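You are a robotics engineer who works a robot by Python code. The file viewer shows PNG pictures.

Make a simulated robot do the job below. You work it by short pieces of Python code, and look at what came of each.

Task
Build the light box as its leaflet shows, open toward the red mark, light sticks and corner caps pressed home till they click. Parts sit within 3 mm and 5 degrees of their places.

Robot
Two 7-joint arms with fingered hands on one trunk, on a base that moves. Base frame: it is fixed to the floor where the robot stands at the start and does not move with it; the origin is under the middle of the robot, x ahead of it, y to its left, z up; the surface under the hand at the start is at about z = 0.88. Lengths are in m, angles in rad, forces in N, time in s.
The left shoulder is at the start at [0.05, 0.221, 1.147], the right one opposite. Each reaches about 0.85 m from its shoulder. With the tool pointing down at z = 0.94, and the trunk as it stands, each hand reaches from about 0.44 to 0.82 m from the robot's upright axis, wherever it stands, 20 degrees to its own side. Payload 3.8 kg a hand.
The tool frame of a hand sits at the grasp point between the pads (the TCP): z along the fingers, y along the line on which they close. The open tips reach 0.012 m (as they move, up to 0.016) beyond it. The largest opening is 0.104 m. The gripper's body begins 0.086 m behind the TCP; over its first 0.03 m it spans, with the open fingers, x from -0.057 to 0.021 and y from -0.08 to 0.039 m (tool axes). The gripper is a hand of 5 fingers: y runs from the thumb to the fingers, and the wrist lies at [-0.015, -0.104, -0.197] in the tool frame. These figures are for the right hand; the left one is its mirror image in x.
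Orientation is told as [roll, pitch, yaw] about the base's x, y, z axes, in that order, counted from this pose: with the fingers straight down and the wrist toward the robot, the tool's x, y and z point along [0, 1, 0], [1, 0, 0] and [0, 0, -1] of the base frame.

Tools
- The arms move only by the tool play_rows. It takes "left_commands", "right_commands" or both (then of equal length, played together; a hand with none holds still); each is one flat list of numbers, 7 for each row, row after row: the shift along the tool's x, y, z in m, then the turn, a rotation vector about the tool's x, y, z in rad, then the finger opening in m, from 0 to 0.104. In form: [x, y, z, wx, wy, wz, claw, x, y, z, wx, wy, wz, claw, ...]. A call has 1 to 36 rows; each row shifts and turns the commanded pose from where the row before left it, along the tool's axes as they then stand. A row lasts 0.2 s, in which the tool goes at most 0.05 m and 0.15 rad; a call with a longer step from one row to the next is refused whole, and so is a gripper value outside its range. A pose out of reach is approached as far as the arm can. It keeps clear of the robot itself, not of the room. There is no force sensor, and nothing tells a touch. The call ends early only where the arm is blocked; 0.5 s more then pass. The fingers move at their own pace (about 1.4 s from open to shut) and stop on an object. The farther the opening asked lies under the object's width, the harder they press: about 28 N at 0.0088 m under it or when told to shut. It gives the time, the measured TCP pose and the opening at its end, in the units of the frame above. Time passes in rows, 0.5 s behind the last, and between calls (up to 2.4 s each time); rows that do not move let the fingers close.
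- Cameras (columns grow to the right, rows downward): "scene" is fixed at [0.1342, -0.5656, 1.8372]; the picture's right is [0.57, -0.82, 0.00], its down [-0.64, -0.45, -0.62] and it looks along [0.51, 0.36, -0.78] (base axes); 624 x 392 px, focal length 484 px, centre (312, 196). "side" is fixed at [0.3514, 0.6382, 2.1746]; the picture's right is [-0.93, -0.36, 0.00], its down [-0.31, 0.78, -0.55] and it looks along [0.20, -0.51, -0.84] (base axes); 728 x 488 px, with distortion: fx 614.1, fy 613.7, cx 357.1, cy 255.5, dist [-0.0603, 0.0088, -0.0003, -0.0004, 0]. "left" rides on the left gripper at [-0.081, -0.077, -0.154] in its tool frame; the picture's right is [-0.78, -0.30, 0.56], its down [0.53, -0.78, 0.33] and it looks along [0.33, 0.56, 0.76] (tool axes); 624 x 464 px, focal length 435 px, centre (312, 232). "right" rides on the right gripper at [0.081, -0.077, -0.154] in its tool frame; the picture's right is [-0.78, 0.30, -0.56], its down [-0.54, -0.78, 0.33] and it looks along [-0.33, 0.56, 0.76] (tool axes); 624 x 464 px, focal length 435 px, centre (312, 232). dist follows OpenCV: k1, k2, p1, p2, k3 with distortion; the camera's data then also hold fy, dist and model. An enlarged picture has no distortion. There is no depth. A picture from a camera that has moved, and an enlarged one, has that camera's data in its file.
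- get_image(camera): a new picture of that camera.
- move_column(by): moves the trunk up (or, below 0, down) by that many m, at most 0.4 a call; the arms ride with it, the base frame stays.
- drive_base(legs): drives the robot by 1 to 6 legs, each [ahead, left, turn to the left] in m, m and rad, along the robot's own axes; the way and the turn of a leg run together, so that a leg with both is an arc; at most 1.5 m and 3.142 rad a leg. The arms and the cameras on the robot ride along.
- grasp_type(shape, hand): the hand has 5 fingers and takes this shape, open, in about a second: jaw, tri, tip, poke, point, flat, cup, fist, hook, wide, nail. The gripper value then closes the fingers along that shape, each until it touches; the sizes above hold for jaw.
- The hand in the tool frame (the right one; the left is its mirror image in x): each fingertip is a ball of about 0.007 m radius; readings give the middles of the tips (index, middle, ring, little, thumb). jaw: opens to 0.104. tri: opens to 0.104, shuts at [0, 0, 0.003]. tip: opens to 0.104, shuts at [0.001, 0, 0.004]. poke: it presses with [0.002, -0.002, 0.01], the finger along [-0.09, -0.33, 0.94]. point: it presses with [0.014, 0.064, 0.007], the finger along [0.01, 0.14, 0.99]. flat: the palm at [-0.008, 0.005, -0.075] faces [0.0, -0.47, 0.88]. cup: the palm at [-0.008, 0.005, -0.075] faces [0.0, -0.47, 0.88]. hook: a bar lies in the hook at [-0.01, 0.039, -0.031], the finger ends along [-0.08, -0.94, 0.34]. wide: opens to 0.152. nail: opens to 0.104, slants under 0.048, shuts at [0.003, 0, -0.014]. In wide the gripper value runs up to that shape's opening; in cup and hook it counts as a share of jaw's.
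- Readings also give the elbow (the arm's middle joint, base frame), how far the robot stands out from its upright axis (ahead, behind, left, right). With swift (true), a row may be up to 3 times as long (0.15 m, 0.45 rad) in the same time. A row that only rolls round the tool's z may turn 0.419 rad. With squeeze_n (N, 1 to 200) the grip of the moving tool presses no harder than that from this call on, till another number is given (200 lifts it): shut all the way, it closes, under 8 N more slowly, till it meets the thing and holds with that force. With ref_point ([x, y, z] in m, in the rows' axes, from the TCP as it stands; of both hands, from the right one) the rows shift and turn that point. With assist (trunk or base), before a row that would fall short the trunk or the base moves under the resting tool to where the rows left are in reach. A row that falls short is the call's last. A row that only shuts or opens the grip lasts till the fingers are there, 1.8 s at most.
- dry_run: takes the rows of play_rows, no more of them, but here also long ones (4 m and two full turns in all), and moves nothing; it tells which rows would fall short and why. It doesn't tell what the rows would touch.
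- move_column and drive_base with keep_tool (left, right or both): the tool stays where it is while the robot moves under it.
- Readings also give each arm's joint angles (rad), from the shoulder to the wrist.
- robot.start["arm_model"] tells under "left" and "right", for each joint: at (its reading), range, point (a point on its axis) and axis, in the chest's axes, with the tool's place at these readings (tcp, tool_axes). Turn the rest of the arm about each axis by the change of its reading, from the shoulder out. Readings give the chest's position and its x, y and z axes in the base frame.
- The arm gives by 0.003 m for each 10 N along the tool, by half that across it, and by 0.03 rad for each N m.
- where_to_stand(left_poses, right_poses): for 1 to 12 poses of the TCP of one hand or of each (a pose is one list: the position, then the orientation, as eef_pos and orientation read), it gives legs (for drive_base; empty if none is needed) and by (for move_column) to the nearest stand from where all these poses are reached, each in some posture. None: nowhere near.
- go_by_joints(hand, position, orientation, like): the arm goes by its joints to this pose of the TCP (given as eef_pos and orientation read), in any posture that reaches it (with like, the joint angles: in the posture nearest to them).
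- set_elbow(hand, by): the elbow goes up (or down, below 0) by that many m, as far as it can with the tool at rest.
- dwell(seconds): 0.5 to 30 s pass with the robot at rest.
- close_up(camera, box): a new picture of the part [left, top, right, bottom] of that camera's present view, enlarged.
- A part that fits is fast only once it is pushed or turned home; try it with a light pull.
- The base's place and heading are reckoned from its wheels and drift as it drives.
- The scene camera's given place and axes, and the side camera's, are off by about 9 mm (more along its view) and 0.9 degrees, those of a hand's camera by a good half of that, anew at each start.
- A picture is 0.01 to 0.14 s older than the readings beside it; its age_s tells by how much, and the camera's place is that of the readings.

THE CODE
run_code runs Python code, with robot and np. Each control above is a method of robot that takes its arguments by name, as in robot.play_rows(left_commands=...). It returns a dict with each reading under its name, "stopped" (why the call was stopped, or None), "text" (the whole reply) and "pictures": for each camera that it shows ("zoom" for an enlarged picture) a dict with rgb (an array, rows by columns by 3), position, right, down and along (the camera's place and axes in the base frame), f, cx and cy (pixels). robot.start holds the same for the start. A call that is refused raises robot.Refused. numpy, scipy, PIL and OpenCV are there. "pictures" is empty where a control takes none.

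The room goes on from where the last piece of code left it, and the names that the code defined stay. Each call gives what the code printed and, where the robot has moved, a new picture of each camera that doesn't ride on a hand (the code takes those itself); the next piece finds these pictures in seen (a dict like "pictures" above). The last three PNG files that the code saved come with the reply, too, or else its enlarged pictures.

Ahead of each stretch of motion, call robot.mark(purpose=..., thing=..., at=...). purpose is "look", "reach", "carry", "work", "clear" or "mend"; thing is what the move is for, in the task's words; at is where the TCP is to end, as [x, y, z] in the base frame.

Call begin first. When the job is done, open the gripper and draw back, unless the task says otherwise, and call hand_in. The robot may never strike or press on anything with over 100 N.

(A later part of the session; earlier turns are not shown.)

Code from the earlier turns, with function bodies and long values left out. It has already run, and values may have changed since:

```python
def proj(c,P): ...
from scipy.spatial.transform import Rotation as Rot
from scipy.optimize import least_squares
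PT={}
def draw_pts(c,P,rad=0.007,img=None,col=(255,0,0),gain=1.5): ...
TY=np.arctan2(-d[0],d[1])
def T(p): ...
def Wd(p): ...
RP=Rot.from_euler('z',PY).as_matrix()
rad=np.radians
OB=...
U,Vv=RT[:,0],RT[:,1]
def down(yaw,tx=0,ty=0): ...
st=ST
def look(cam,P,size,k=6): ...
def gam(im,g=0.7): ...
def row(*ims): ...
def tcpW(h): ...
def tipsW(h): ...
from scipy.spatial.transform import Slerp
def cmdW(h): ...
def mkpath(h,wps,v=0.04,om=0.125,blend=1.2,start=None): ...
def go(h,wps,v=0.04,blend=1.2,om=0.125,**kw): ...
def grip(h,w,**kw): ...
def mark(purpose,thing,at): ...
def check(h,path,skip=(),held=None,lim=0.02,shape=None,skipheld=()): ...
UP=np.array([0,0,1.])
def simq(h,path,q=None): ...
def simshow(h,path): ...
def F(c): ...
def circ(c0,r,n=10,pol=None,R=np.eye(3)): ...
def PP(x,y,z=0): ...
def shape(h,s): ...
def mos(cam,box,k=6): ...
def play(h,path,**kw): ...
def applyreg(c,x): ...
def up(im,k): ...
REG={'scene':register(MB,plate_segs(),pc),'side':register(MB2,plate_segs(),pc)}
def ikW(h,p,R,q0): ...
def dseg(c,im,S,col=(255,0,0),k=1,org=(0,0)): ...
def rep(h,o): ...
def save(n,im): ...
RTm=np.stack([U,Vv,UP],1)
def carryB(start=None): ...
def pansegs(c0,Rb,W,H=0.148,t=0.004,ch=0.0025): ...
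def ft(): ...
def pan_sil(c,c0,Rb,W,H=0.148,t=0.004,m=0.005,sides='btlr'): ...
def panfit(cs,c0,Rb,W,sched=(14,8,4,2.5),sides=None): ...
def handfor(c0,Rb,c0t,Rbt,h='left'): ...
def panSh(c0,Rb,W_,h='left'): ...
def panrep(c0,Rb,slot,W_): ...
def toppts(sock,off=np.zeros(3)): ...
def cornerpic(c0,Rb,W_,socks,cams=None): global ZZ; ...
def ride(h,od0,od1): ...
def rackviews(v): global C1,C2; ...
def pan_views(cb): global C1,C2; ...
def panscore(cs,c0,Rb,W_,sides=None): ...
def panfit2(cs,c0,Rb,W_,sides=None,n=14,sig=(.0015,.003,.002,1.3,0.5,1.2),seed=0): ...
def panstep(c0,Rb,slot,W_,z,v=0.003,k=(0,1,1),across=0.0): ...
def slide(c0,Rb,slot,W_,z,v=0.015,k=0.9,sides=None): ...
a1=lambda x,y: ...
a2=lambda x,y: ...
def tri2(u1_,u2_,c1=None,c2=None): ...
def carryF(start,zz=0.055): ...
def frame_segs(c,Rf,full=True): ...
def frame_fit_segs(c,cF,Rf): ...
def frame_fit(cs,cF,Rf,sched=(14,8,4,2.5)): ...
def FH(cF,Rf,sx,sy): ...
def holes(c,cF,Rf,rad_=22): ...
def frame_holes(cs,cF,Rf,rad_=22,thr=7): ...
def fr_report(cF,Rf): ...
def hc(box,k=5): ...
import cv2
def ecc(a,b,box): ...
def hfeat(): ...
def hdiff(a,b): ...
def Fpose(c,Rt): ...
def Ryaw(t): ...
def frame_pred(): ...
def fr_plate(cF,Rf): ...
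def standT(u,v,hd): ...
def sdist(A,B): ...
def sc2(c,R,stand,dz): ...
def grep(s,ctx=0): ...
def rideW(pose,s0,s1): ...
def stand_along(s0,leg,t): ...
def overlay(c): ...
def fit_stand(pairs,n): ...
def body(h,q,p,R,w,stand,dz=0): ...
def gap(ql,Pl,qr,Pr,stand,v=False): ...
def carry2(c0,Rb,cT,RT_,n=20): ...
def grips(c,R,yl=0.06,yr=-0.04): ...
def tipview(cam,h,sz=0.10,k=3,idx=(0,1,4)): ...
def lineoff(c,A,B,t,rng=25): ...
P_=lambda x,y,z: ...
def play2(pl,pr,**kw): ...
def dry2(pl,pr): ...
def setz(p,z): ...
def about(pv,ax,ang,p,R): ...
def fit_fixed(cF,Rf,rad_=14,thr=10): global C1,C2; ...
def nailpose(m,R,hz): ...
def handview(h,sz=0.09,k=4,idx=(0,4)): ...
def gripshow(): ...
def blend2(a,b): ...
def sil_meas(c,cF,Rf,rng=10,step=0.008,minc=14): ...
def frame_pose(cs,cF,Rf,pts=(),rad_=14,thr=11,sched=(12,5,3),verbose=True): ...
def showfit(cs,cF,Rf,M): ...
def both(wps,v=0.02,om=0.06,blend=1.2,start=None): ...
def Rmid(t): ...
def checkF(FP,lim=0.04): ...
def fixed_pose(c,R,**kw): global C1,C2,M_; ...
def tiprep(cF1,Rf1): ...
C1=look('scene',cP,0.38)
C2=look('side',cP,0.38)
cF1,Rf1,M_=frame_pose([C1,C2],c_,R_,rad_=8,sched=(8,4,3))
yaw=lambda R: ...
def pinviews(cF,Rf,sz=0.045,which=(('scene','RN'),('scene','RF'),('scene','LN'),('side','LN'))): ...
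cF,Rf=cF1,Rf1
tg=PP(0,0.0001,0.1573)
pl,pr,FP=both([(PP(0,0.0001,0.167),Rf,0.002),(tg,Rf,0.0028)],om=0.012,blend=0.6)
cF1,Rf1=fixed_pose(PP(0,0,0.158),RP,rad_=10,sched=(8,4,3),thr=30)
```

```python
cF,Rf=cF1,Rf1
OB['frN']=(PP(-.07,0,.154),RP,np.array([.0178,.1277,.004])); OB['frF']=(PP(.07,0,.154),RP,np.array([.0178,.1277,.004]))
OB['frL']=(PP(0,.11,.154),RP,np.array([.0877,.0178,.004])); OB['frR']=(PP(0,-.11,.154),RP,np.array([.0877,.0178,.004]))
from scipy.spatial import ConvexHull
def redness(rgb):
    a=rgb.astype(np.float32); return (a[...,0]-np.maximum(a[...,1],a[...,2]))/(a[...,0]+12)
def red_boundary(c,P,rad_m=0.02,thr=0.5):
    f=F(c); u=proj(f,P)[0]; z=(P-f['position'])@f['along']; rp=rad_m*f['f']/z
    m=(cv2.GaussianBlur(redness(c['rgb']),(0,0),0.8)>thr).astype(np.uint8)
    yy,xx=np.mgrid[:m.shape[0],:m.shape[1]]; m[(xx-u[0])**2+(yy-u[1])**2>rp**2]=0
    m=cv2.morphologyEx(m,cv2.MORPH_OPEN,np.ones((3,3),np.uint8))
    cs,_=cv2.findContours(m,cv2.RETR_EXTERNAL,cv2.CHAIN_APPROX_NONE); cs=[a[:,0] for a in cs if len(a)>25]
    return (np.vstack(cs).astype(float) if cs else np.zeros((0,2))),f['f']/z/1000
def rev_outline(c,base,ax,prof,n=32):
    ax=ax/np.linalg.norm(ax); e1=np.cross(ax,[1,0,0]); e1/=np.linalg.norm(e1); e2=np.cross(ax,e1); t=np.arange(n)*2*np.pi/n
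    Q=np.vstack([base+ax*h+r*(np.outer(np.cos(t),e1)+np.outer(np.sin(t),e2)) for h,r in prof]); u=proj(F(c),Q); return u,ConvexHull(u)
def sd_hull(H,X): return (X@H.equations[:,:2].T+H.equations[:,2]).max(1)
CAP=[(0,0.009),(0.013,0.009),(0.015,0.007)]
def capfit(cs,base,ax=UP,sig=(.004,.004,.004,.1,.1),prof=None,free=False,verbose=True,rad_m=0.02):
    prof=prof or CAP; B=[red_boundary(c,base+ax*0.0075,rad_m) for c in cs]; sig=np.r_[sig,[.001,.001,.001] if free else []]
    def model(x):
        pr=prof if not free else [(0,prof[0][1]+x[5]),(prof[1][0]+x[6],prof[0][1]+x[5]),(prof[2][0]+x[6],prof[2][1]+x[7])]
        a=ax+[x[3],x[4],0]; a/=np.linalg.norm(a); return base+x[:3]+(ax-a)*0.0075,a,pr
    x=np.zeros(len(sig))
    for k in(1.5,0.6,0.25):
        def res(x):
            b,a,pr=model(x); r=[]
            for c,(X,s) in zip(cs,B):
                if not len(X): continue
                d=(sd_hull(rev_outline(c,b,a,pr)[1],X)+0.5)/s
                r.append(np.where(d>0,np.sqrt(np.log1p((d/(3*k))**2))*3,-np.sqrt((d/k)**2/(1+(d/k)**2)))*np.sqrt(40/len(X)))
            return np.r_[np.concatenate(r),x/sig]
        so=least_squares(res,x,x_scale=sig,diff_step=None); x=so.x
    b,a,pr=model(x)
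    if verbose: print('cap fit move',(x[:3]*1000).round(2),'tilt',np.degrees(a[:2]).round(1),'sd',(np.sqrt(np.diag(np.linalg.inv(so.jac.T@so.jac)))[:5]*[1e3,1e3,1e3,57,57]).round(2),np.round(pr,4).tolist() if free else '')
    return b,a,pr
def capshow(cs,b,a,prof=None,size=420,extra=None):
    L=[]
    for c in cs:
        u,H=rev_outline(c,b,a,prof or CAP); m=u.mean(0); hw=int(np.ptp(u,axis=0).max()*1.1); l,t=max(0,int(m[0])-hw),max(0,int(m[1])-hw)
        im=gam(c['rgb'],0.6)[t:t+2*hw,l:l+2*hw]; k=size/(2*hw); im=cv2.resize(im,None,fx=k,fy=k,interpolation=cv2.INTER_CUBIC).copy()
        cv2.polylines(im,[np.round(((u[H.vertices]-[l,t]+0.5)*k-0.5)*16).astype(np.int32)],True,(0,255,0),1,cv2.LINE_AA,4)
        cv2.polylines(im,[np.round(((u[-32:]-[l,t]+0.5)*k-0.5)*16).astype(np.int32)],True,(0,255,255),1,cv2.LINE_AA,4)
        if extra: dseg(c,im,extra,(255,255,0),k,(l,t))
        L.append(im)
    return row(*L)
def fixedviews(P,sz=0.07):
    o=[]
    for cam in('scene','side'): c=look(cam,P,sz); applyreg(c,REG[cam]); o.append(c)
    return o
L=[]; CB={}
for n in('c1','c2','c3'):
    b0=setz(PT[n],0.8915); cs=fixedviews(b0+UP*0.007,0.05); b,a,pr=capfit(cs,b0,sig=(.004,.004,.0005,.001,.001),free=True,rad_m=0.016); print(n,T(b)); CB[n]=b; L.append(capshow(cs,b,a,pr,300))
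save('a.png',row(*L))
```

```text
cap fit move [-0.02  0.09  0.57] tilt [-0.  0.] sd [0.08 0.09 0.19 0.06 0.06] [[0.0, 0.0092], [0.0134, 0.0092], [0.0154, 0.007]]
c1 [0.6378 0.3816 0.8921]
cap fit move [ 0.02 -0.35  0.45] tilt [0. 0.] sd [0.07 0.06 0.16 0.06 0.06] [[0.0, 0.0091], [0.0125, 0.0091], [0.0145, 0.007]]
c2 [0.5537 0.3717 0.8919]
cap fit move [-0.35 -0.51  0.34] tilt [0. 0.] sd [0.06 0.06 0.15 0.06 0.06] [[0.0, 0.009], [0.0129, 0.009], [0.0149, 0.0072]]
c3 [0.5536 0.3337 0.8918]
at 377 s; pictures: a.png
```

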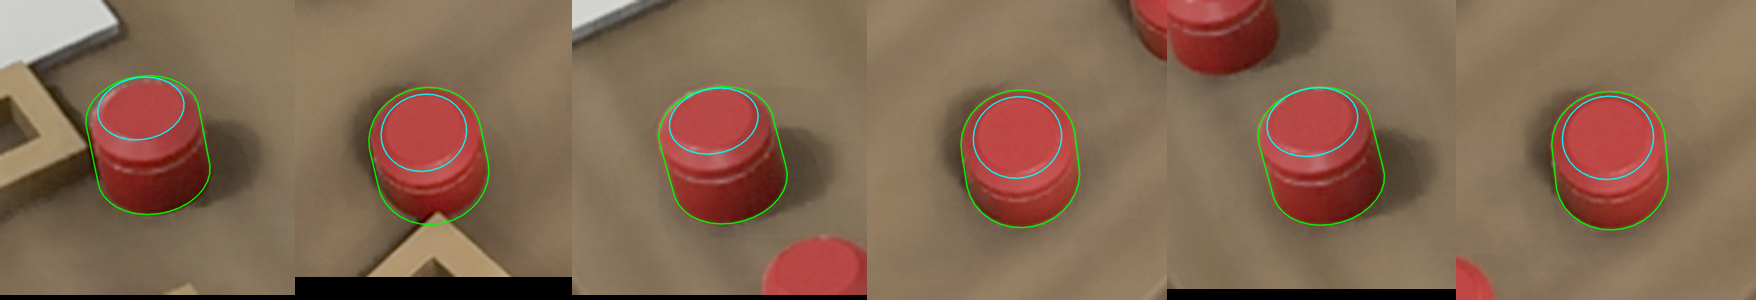

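```python
CB['c4']=setz(PT['c4'],0.8919)
def dn(yawT,tx=0,ty=0): return down(TY+rad(yawT),rad(tx),rad(ty))
PIN={nm:PP(sx*.075,sy*.115,0.158) for nm,(sx,sy) in dict(LN=(-1,1),LF=(1,1),RF=(1,-1),RN=(-1,-1)).items()}
pL0,RL0=cmdW('left'); pR0,RR0=cmdW('right')
pl=mkpath('left',[(pL0+UP*0.035,None,None,0.012),(Wd([0.80,0.03,1.10]),dn(5),None),(CB['c4']+UP*0.07,dn(0),None)],start=(pL0,RL0,0.046))
pr=mkpath('right',[(pR0+UP*0.035,None,None,0.012),(Wd([0.50,-0.48,1.14]),dn(0),None,0.03)],start=(pR0,RR0,0.046))
check('left',pl,lim=0.03,shape='tip'); check('right',pr,lim=0.03,shape='tip'); simshow('left',pl); simshow('right',pr)
q=simq('left',pl)[-1][0]
def capcarry(b,Rg,pin,Rp,zz=0.0135):
    g=b+UP*zz
    return mkpath('left',[(g+UP*0.03,None,None,0.015),(setz(g+(pin-g)*0.42,1.115),Slerp([0,1],Rot.from_matrix([Rg,Rp]))(0.5).as_matrix(),None),(pin+UP*0.055,Rp,None),(pin+UP*(zz+0.016),Rp,None,0.012)],start=(g,Rg,0.0005),v=0.042)
for cap,nm,yg,yps in(('c4','RF',0,(-30,-40,-50)),('c1','RN',20,(-20,-35,-50)),('c2','LF',0,(0,-20)),('c3','LN',0,(0,-20,-40))):
    for yp in yps:
        Rg=dn(yg); qg,e=ikW('left',CB[cap]+UP*0.0135,Rg,q if cap=='c4' else [1.8,1.7,-1.7,2.1,1.2,-1.0,0.6]); P=capcarry(CB[cap],Rg,PIN[nm],dn(yp)); print(cap,nm,yp,qg.round(2),end=' '); rep('left',simq('left',P,qg))
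```

```text
17 rows; near: {'frF': (3.2, 2), 'PLF': (-0.5, 5), 'frL': (9.8, 0), 'pB': (15.3, 0), 'pL': (21.8, 5)}
15 rows; near: {'frN': (4.2, 2), 'frR': (18.9, 0), 'PRN': (19.2, 0)}
sim: err 0.0 arm near {} end q [ 1.68  1.4  -1.98  1.53  1.15 -0.69  0.75] margins [1.1  0.98 0.58 0.69 1.71 0.53 1.23] elbow end [0.448 0.372 1.268]
sim: err 0.0 arm near {} end q [ 1.66  1.48 -1.43  2.15  1.46 -1.12  0.36] margins [1.31 1.07 1.   0.37 1.4  0.89 2.36] elbow end [ 0.08  -0.572  1.282]
c4 RF -30 [ 1.57  1.32 -2.04  1.44  1.09 -0.54  0.85] err 0.0001 {} end [ 1.73  0.16 -1.76  0.95  1.35 -1.    0.74] marg [1.08 0.56 0.52 0.81 1.49 0.94 2.13] maxstep 0.15 elbow [0.56 0.05 1.31]
c4 RF -40 [ 1.57  1.32 -2.04  1.44  1.09 -0.54  0.85] err 0.0001 {} end [ 1.72  0.19 -1.74  0.94  1.46 -0.93  0.49] marg [1.08 0.59 0.52 0.82 1.39 0.99 2.15] maxstep 0.15 elbow [0.56 0.06 1.3 ]
c4 RF -50 [ 1.57  1.32 -2.04  1.44  1.09 -0.54  0.85] err 0.0001 {} end [ 1.7   0.19 -1.71  0.89  1.59 -0.9   0.21] marg [1.08 0.59 0.52 0.84 1.26 1.03 2.15] maxstep 0.16 elbow [0.56 0.06 1.3 ]
c1 RN -20 [ 1.66  2.11 -2.13  2.01  0.68 -0.69  1.07] err 0.0 {} end [ 1.72  0.12 -1.65  1.4   1.06 -1.35  1.35] marg [1.14 0.41 0.44 0.05 1.77 0.5  1.5 ] maxstep 0.16 elbow [0.55 0.04 1.3 ]
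c1 RN -35 [ 1.66  2.11 -2.13  2.01  0.68 -0.69  1.07] err 0.0 {} end [ 1.7   0.2  -1.63  1.44  1.1  -1.2   1.09] marg [1.16 0.41 0.44 0.06 1.73 0.62 1.71] maxstep 0.15 elbow [0.56 0.06 1.3 ]
c1 RN -50 [ 1.66  2.11 -2.13  2.01  0.68 -0.69  1.07] err 0.0 {} end [ 1.67  0.26 -1.61  1.44  1.2  -1.07  0.78] marg [1.19 0.41 0.44 0.07 1.63 0.73 1.93] maxstep 0.16 elbow [0.57 0.08 1.29]
c2 LF 0 [ 1.56  2.4  -2.12  2.14  1.03 -0.44  0.33] err 0.0 {} end [ 1.62  0.87 -1.54  1.88  0.96 -1.48  1.38] marg [1.29 0.13 0.45 0.03 1.71 0.49 1.62] maxstep 0.17 elbow [0.55 0.25 1.28]
c2 LF -20 [ 1.56  2.4  -2.12  2.14  1.03 -0.44  0.33] err 0.0 {} end [ 1.57  0.97 -1.47  1.9   1.04 -1.27  1.  ] marg [1.35 0.13 0.45 0.06 1.6  0.7  2.  ] maxstep 0.16 elbow [0.53 0.28 1.27]
c3 LN 0 [ 1.59  2.39 -2.16  2.24  0.81 -0.5   0.55] err 0.0989 {} end [ 1.64  0.76 -1.54  2.25  0.99 -1.76  1.78] marg [1.27 0.13 0.41 0.   1.71 0.23 1.23] maxstep 0.23 elbow [0.56 0.22 1.28]
c3 LN -20 [ 1.59  2.39 -2.16  2.24  0.81 -0.5   0.55] err 0.0849 {} end [ 1.56  0.89 -1.46  2.31  0.96 -1.54  1.4 ] marg [1.35 0.13 0.41 0.   1.61 0.44 1.6 ] maxstep 0.21 elbow [0.54 0.26 1.27]
c3 LN -40 [ 1.59  2.39 -2.16  2.24  0.81 -0.5   0.55] err 0.0651 {} end [ 1.47  1.01 -1.37  2.31  1.05 -1.31  0.99] marg [1.38 0.14 0.41 0.   1.49 0.66 2.01] maxstep 0.19 elbow [0.53 0.29 1.26]
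at 377 s; pictures: none, as the robot has not moved
```

```python
mark('clear','top frame',pL0+UP*0.042)
play2([(pL0,RL0,0.046)],[(pR0,RR0,0.046)])
mark('reach','first corner cap',CB['c4']+UP*0.0135)
pl=mkpath('left',[(pL0+UP*0.042,None,None,0.014),(Wd([0.80,0.03,1.10]),dn(5),None),(CB['c4']+UP*0.065,dn(0),None)])
pr=mkpath('right',[(pR0+UP*0.042,None,None,0.014),(Wd([0.50,-0.48,1.14]),dn(0),None,0.03)])
play2(pl,pr)
shape('left','tri')
cF1,Rf1=fixed_pose(PP(0,0,0.158),RP,rad_=6,sched=(6,4,3),thr=30); fr_plate(cF1,Rf1)
save('a.png',pinviews(cF1,Rf1,which=[('scene',n) for n in PIN])); save('b.png',pinviews(cF1,Rf1,which=[('side',n) for n in PIN]))
cs=fixedviews(CB['c4']+UP*0.007,0.05); b,a,pr_=capfit(cs,CB['c4'],sig=(.004,.004,.0003,.001,.001),rad_m=0.016); print(T(b)); save('c.png',capshow(cs,b,a))
```

```text
t 378.7 cmdT [ 0.7588 -0.1364  1.0473] meas-cmd [2.1 0.7 2.4] [-0.04 -0.22  0.52] w 0.0459 q [ 1.75  0.58 -1.83  1.64  1.03 -1.44  1.78] elbowT [0.55 0.18 1.3 ]
t 378.7 cmdT [ 0.6469 -0.2666  1.0473] meas-cmd [ 2.8  2.  -2.2] [0.24 0.08 0.38] w 0.0476 q [ 1.54  0.66 -1.57  1.8   1.13 -1.04  0.63] elbowT [ 0.31 -0.51  1.26]
t 382.6 cmdT [0.8409 0.2418 0.9569] meas-cmd [0.8 1.6 1.3] [-0.53 -0.26  0.25] w 0.0459 q [ 1.62  1.4  -1.93  1.52  1.13 -0.67  0.76] elbowT [0.42 0.38 1.26]
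t 382.6 cmdT [ 0.5  -0.48  1.14] meas-cmd [ 3.4  0.3 -2. ] [ 0.09 -0.17  0.36] w 0.0476 q [ 1.6   1.47 -1.39  2.14  1.46 -1.11  0.36] elbowT [ 0.09 -0.58  1.28]
0.093 [[-0.0086, 0.0574, 0.0033], [0.0085, 0.0551, 0.0037], [0.0247, -0.0067, -0.0553], [0.037, -0.0081, -0.0621], [-0.0008, -0.0575, 0.0026]]
259 edge samples, med 0.44 pts [] sd [0.15 0.13 0.23 0.11 0.14 0.08]
centre [ -0.1   0.4 157.8] rot xyz deg [-0.05 -0.12 -0.2 ]
   LN [  0.3   0.7 -19.4]
   LF [  0.3   0.2 -19.1]
   RF [ -0.5   0.2 -18.9]
   RN [ -0.5   0.7 -19.2]
cap fit move [-0.86  0.11 -0.23] tilt [-0.  0.] sd [0.07 0.06 0.11 0.06 0.06] 
[0.84   0.2416 0.8917]
at 384 s; pictures: scene, side, a.png, b.png, c.png
```

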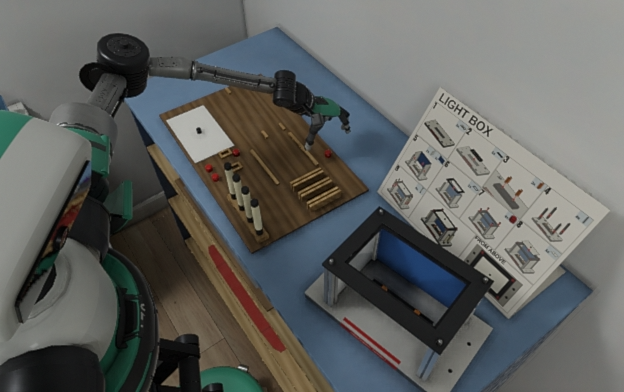

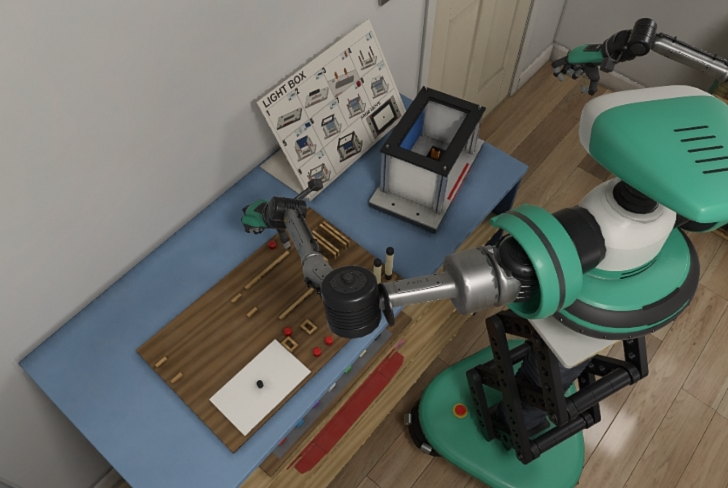

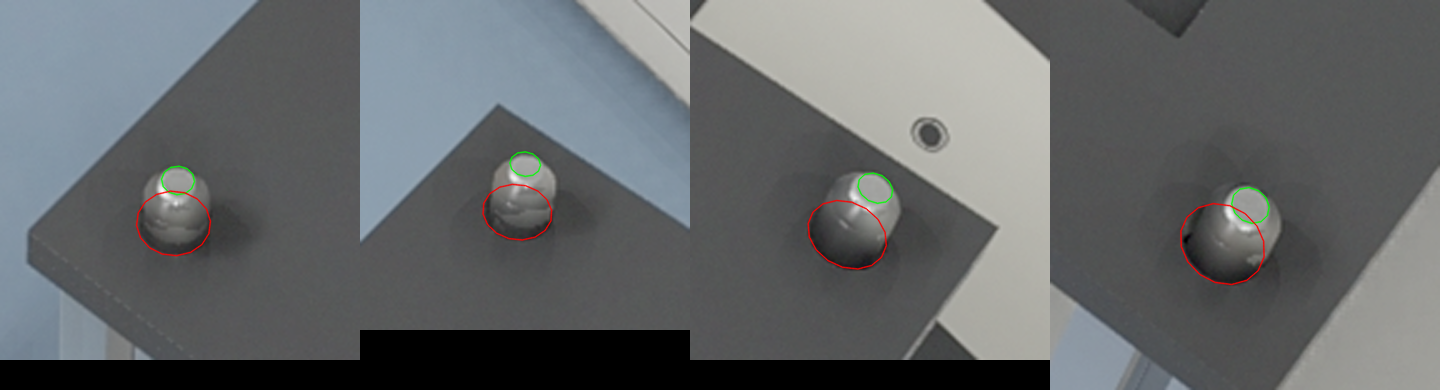

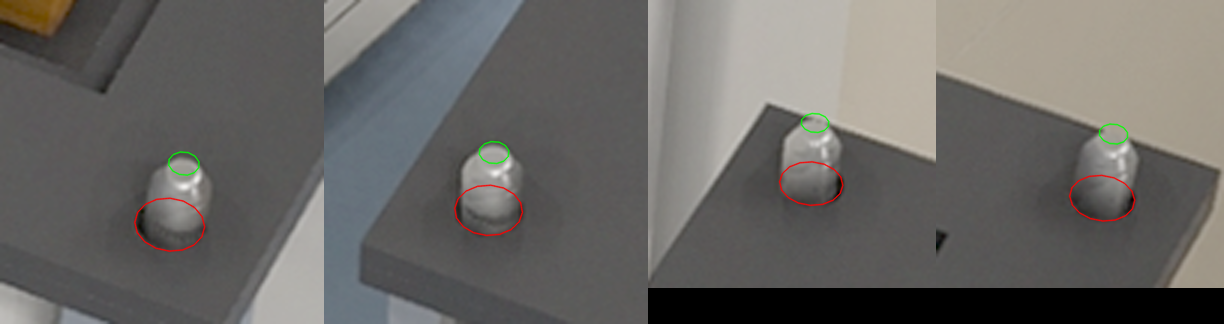

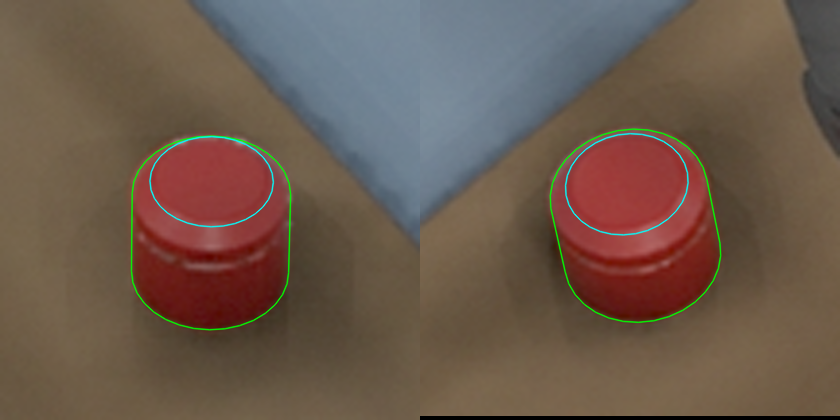

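```python
CB['c4']=b
def handoff(h,b,sz=0.06):
    """where the hand camera sees the standing cap, minus where it is"""
    c=look(h,b+UP*0.007,sz,5); b2,a2,_=capfit([c],b,sig=(.006,.006,.003,.001,.001),rad_m=0.02,verbose=False); print('hand camera sees it off by (tray axes, mm)',(RTm.T@(b2-b)*1000).round(1)); return c,b2
c,b2=handoff('left',b); save('a.png',capshow([c],b2,UP))
p,R=tcpW('left'); print('tcp - cmd',((p-cmdW('left')[0])*1000).round(1))
t1,i1=tipview('scene','left',0.16,3); t2,i2=tipview('side','left',0.16,3); save('b.png',row(i1,i2))
```

```text
hand camera sees it off by (tray axes, mm) [ 4.9  3.7 -2. ]
tcp - cmd [1.9 2.6 1.6]
scaled
at 384 s; pictures: a.png, b.png
```

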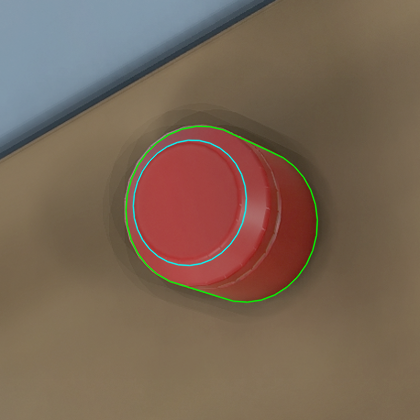

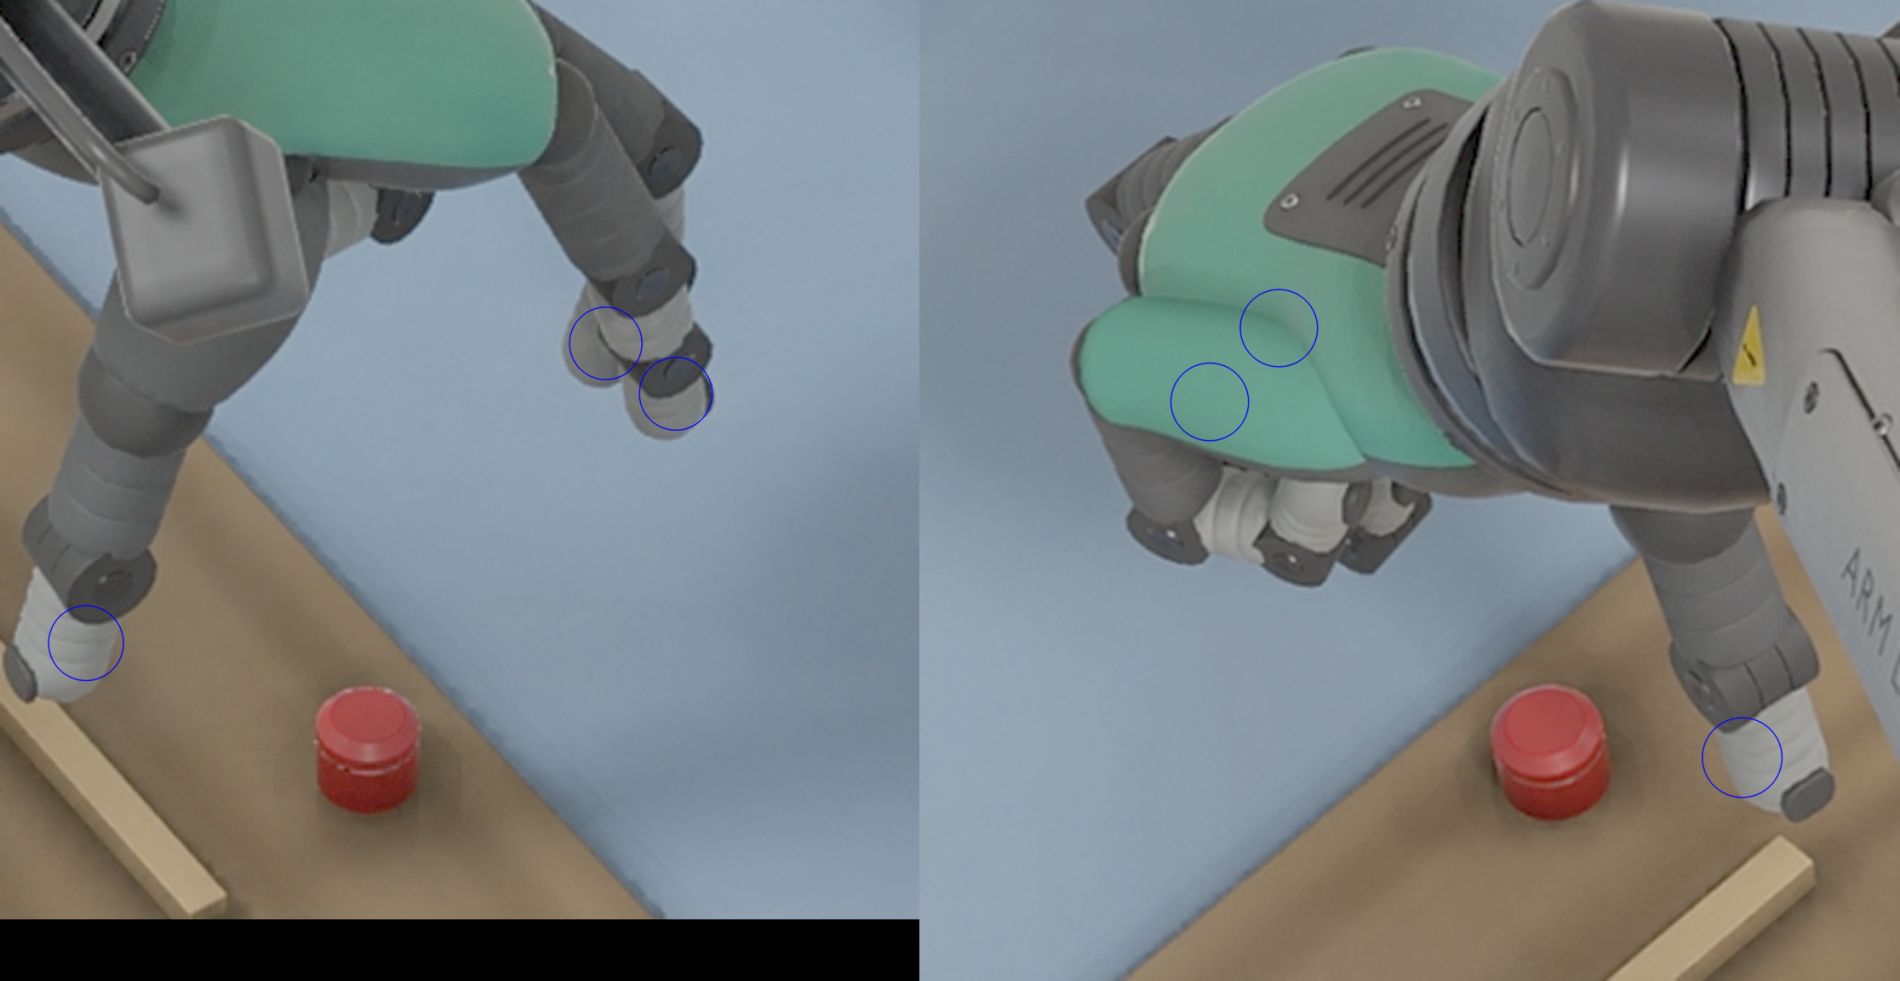

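```python
Rg=dn(0); g=b+UP*0.0125-Rg[:,1]*0.0014+U*0.0025
pa=mkpath('left',[(g+UP*0.026,Rg,0.032,0.012),(g+UP*0.016,None,None,0.006),(g,None,None,0.007)],blend=0.8); print([round(a[2],3) for a in pa],[round(a[0][2],3) for a in pa]); play('left',pa)
def graspview(h,b,cams=('scene','side'),idx=(0,1,4)):
    c,b2=handoff(h,b); L=[]
    for cam in cams: L.append(tipview(cam,h,0.07,4,idx)[1])
    ch=look(h,b+UP*0.007,0.06,4); im=gam(ch['rgb'],0.6).copy(); draw_pts(ch,tipsW(h)[list(idx)],rad=0.007,img=im,col=(0,0,255)); L.append(im)
    p,R=tcpW(h); print('cap base in tool frame (hand cam)',(R.T@(b2-p)*1000).round(1),'tips',np.round(np.array(st[h+'_fingertips'])[list(idx)]*1000,1).tolist())
    save('a.png',row(*L)); return b2
b2=graspview('left',b)
```

```text
[0.101, 0.087, 0.073, 0.058, 0.043, 0.033, 0.032, 0.032, 0.032, 0.032, 0.032] [np.float64(0.956), np.float64(0.951), np.float64(0.945), np.float64(0.94), np.float64(0.934), np.float64(0.929), np.float64(0.923), np.float64(0.918), np.float64(0.911), np.float64(0.905), np.float64(0.904)]
t 386.1 cmdT [0.8411 0.2416 0.9042] meas-cmd [0.6 2.3 3.3] [-0.29 -0.23  0.22] w 0.0321 q [ 1.58  1.32 -2.06  1.44  1.09 -0.54  0.87] elbowT [0.44 0.37 1.26]
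hand camera sees it off by (tray axes, mm) [ 5.   3.8 -2.6]
cap base in tool frame (hand cam) [ 1.4  4.  18.4] tips [[-9.1, 23.0, 4.4], [8.6, 22.8, 2.9], [-0.2, -24.3, 2.7]]
at 386 s; pictures: scene, side, a.png
```

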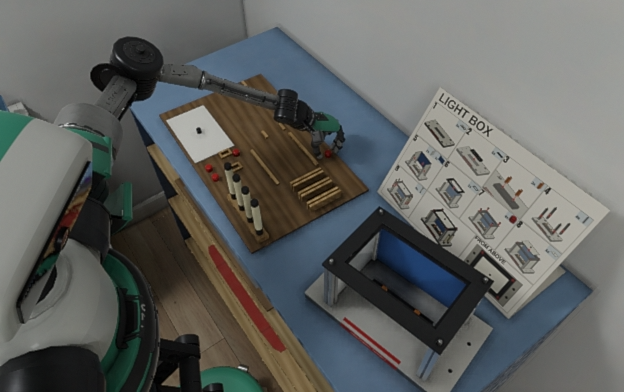

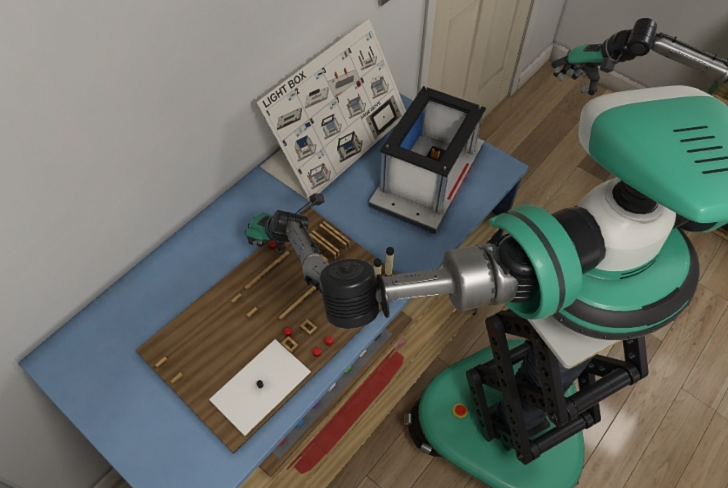

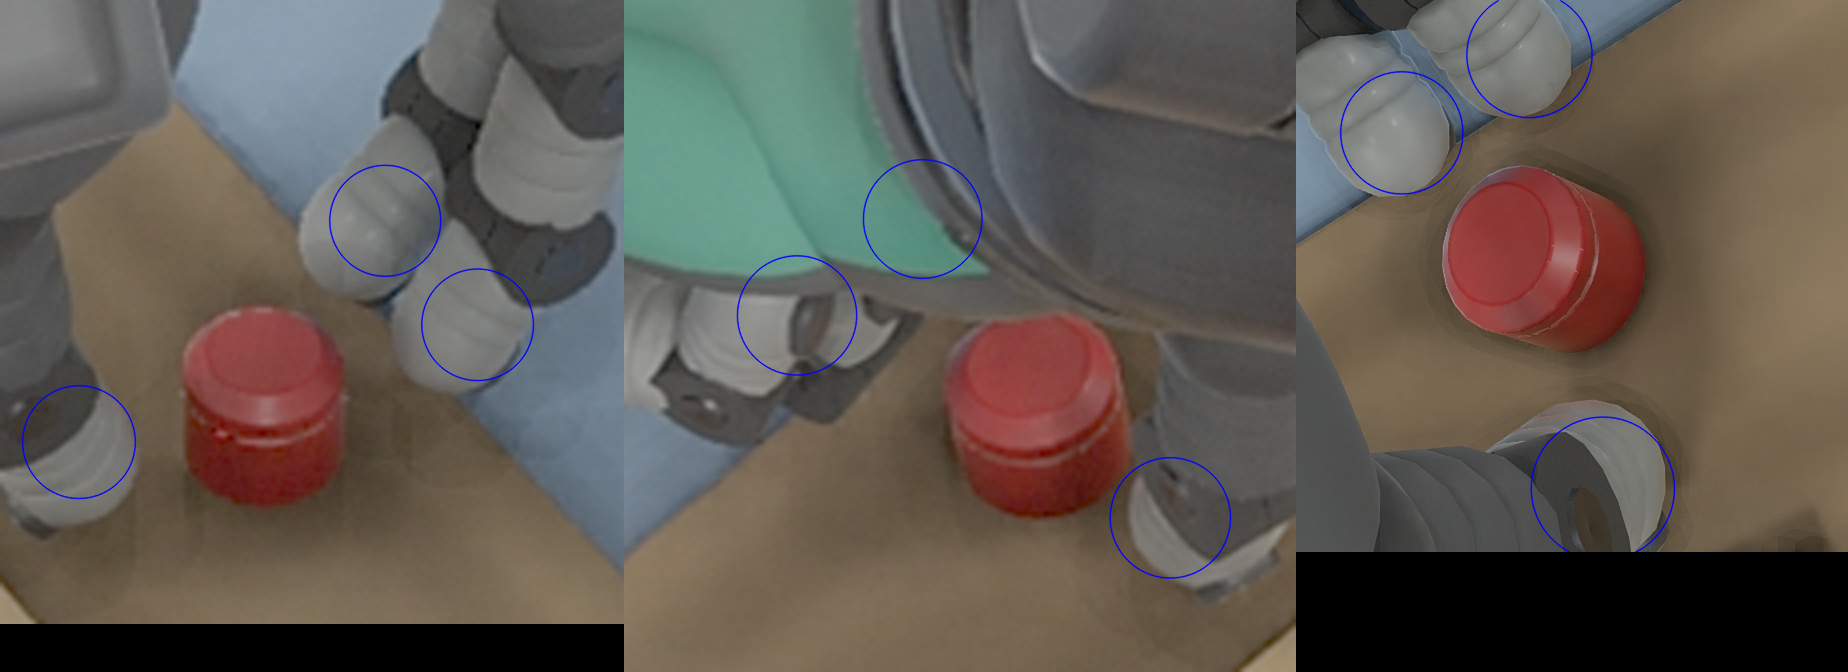

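```python
s1,_=tipview('scene','left',0.07,4); s2,_=tipview('side','left',0.07,4)
P,e=tri2(np.array([47.5,535.5])/4-0.5,np.array([1276.5-624,556.5])/4-0.5,s1,s2); print(T(P),e, 'thumb model',T(tipsW('left')[4]))
for nm,c in(('scene',s1),('side',s2)):
    print(nm,[((proj(F(c),b+d*0.001)[0]-proj(F(c),b)[0])*4).round(1) for d in(U,Vv,UP)])
n1=look('scene',tipsW('left')[4],0.035); n2=look('side',tipsW('left')[4],0.035); applyreg(n1,REG['scene']); applyreg(n2,REG['side'])
save('a.png',row(up(gam(n1['rgb'],0.5),8),up(gam(n2['rgb'],0.5),8))); print(n1['rgb'].shape,n2['rgb'].shape)
```

```text
[0.8082 0.2377 0.8998] 0.5209943078444894 thumb model [0.8167 0.2437 0.9047]
scene [array([ 7.4, -3.7]), array([-5.1, -5.5]), array([ 0.1, -6.1])]
side [array([-6.5, -5.4]), array([-7. ,  5.9]), array([-1.2, -5.3])]
(72, 72, 3) (84, 84, 3)
at 386 s; pictures: a.png
```

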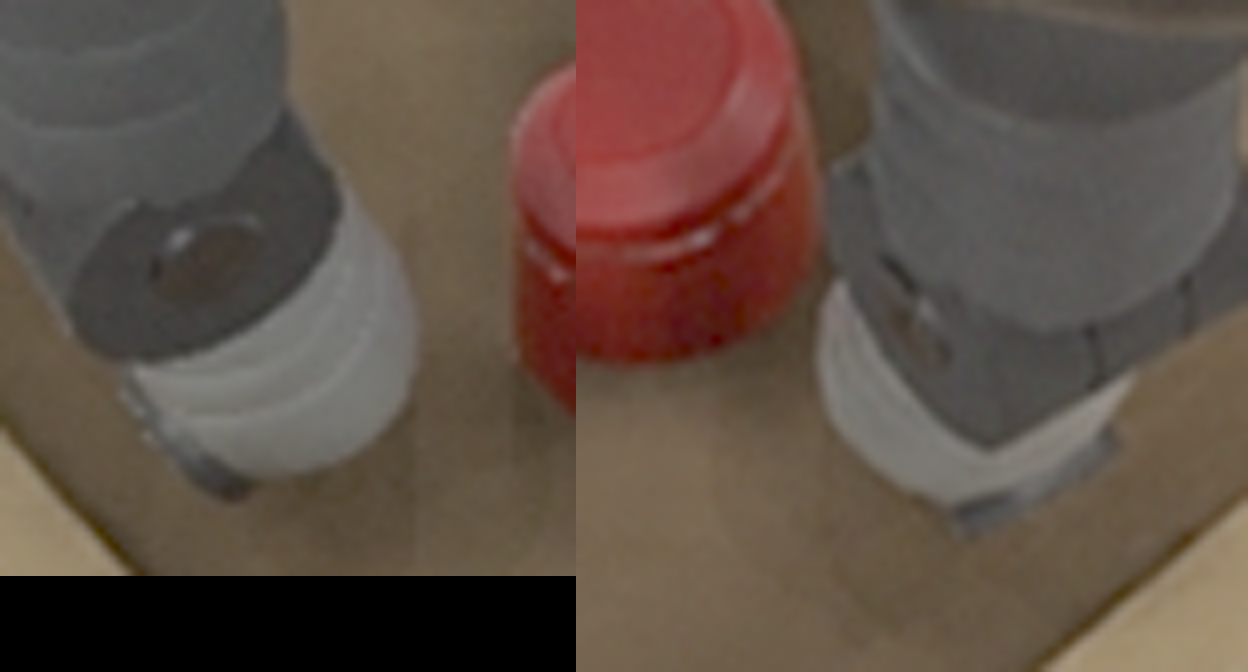

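```python
g=g-UP*0.004+U*0.0002
go('left',[(g,None,None,0.003)],blend=0.4)
grip('left',0.0005,squeeze_n=14)
def held_cap(h,b_guess,a=UP,cams=('scene','side')):
    cs=[]
    for cam in cams: c=look(cam,b_guess+UP*0.007,0.06); applyreg(c,REG[cam]); cs.append(c)
    ch=look(h,b_guess+UP*0.007,0.06,4); return cs,ch
cs,ch=held_cap('left',b); b1,a1,_=capfit(cs,b,rad_m=0.018); print(T(b1)); b2=graspview('left',b1); save('b.png',capshow(cs,b1,a1))
```

```text
t 387.0 cmdT [0.8413 0.2416 0.9002] meas-cmd [-0.5  1.6  2.6] [-0.28 -0.25  0.09] w 0.0321 q [ 1.57  1.31 -2.06  1.44  1.08 -0.53  0.87] elbowT [0.44 0.36 1.26]
t 388.7 cmdT [0.8413 0.2416 0.9002] meas-cmd [-0.5  1.8  2.7] [-0.28 -0.25  0.16] w 0.0112 q [ 1.57  1.31 -2.06  1.44  1.08 -0.53  0.87] elbowT [0.44 0.36 1.26]
cap fit move [-1.11  0.02  1.66] tilt [-0.4  1.9] sd [0.11 0.09 0.15 1.43 1.47] 
[0.8391 0.241  0.8933]
hand camera sees it off by (tray axes, mm) [ 5.3  1.6 -3.6]
cap base in tool frame (hand cam) [ 0.6  3.4 11.3] tips [[-9.1, 12.7, 3.8], [9.0, 11.9, 3.2], [0.3, -10.8, 1.4]]
at 389 s; pictures: scene, side, a.png, b.png
```

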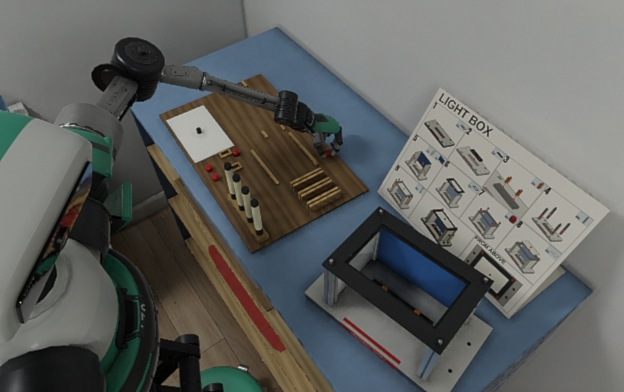

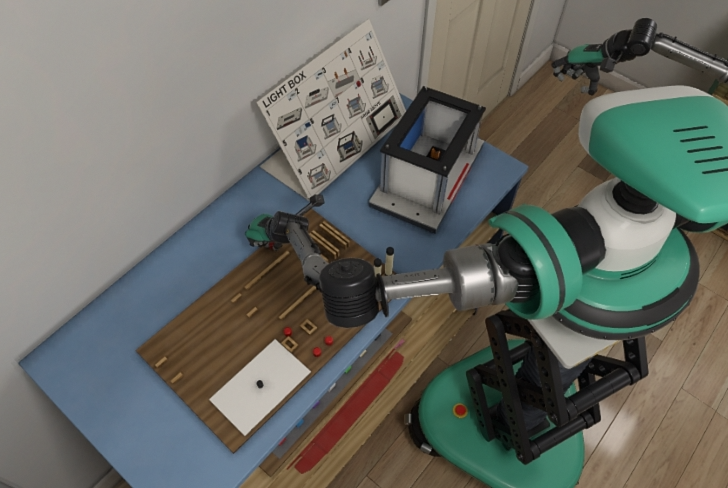

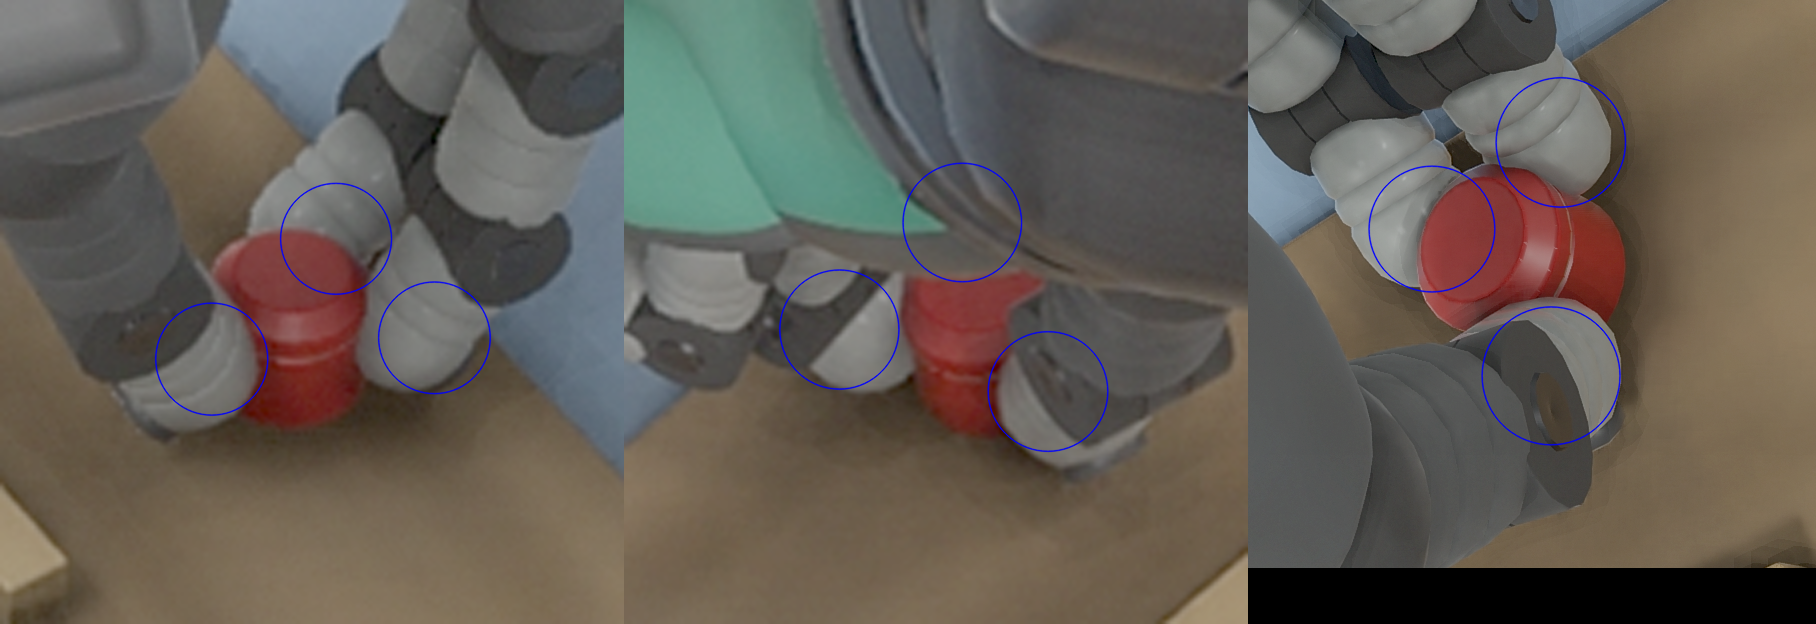

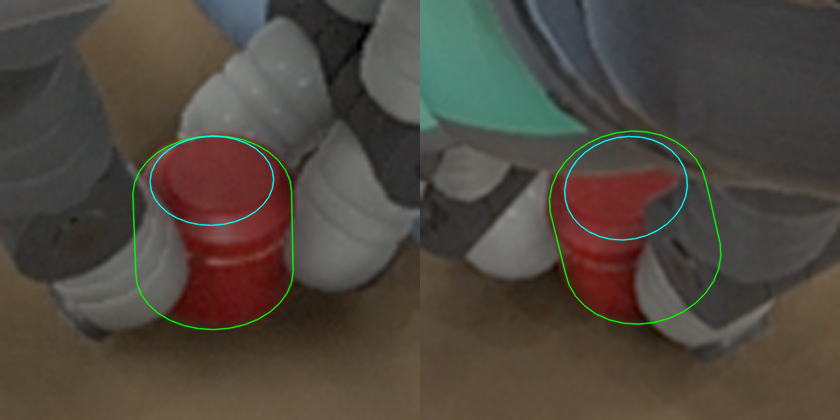

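```python
def cappath(h,b1,a1,pin,Rp,via,hz=0.018):
    p,R=cmdW(h); bl=R.T@(b1-p); pe=pin+UP*hz-Rp@bl; wps=[(p+UP*0.025,None,None,0.012)]
    for w_,t in via: wps.append((Wd(w_),Slerp([0,1],Rot.from_matrix([R,Rp]))(t).as_matrix(),None))
    wps+=[(pe+UP*0.022,Rp,None),(pe,Rp,None,0.012)]
    return mkpath(h,wps,v=0.042),bl,R.T@a1
Rp=dn(-40); pa,bl,al=cappath('left',b1,a1,PIN['RF'],Rp,[([0.80,0.04,1.115],0.4)])
check('left',pa,lim=0.02); simshow('left',pa)
mark('carry','first corner cap',pa[-1][0]); play('left',pa)
def cap_state(h,pin,cams=('scene','side'),usehand=False):
    global b1,a1
    p,R=cmdW(h); bg=p+R@bl; ag=R@al; cs=[]
    for cam in cams: c=look(cam,bg+UP*0.003,0.07); applyreg(c,REG[cam]); cs.append(c)
    b1,a1,_=capfit(cs,bg,ag,rad_m=0.022); print('cap base - pin foot (plate axes, mm)',(RP.T@(b1-pin)*1000).round(2),'tilt',np.degrees((RP.T@a1)[:2]).round(1))
    ch=look(h,bg+UP*0.002,0.06,4); ex=circ(pin+UP*0.011,0.002,12)+circ(pin,0.004,12)
    save('a.png',row(capshow(cs,b1,a1,size=480,extra=ex),gam(ch['rgb'],0.6))); return cs,ch
cs,ch=cap_state('left',PIN['RF'])
```

```text
22 rows; near: {'c4': (-4.7, 0), 'tray': (-1.4, 0), 'table': (5.2, 0), 'railF': (17.9, 0), 'PRF': (1.8, 21), 'frF': (13.8, 21), 'frR': (13.8, 21)}
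sim: err 0.0001 arm near {} end q [ 1.7   0.17 -1.73  0.91  1.46 -0.93  0.48] margins [1.06 0.57 0.51 0.71 1.4  0.94 2.13] elbow end [0.558 0.054 1.3  ]
t 393.7 cmdT [ 0.8092 -0.2997  1.091 ] meas-cmd [2.  0.5 3.2] [-0.2  -0.17  0.48] w 0.0099 q [ 1.69  0.18 -1.7   0.93  1.41 -0.95  0.5 ] elbowT [0.54 0.07 1.3 ]
cap fit move [ 2.62 -3.28  0.9 ] tilt [ 0.3 -0.2] sd [2.14 0.22 3.14 5.13 2.36] 
cap base - pin foot (plate axes, mm) [ 3.   -2.71 18.9 ] tilt [ 0.3 -0.2]
at 394 s; pictures: scene, side, a.png
```

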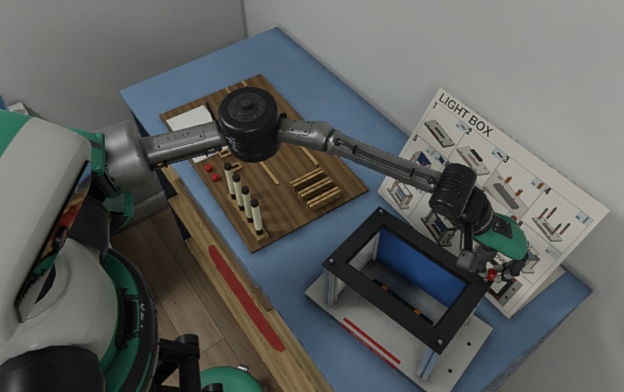

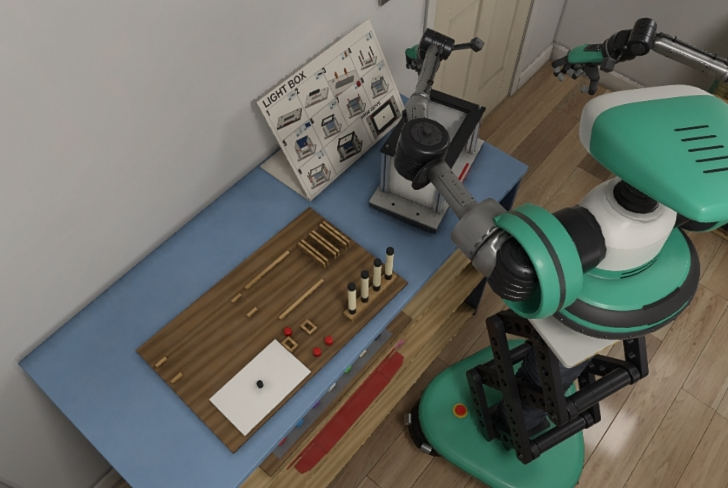

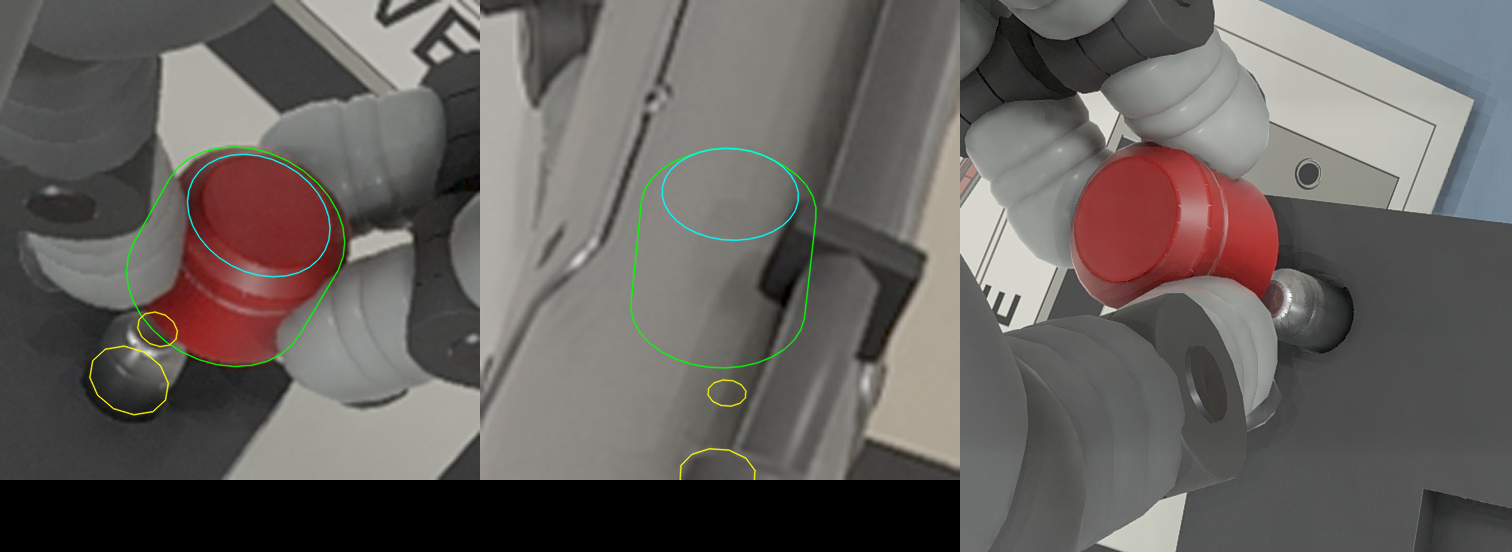

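```python
H=mos('left',[0,0,624,464],3)
def boxoverlay(c,g=0.6):
    im=gam(c['rgb'],g).copy(); dseg(c,im,frame_segs(cF,Rf,False))
    for P in PIN.values(): dseg(c,im,circ(P+UP*0.011,0.002,12),(0,255,0))
    return im
cF,Rf=cF1,Rf1
save('a.png',boxoverlay(H))
```

```text
at 394 s; pictures: a.png
```

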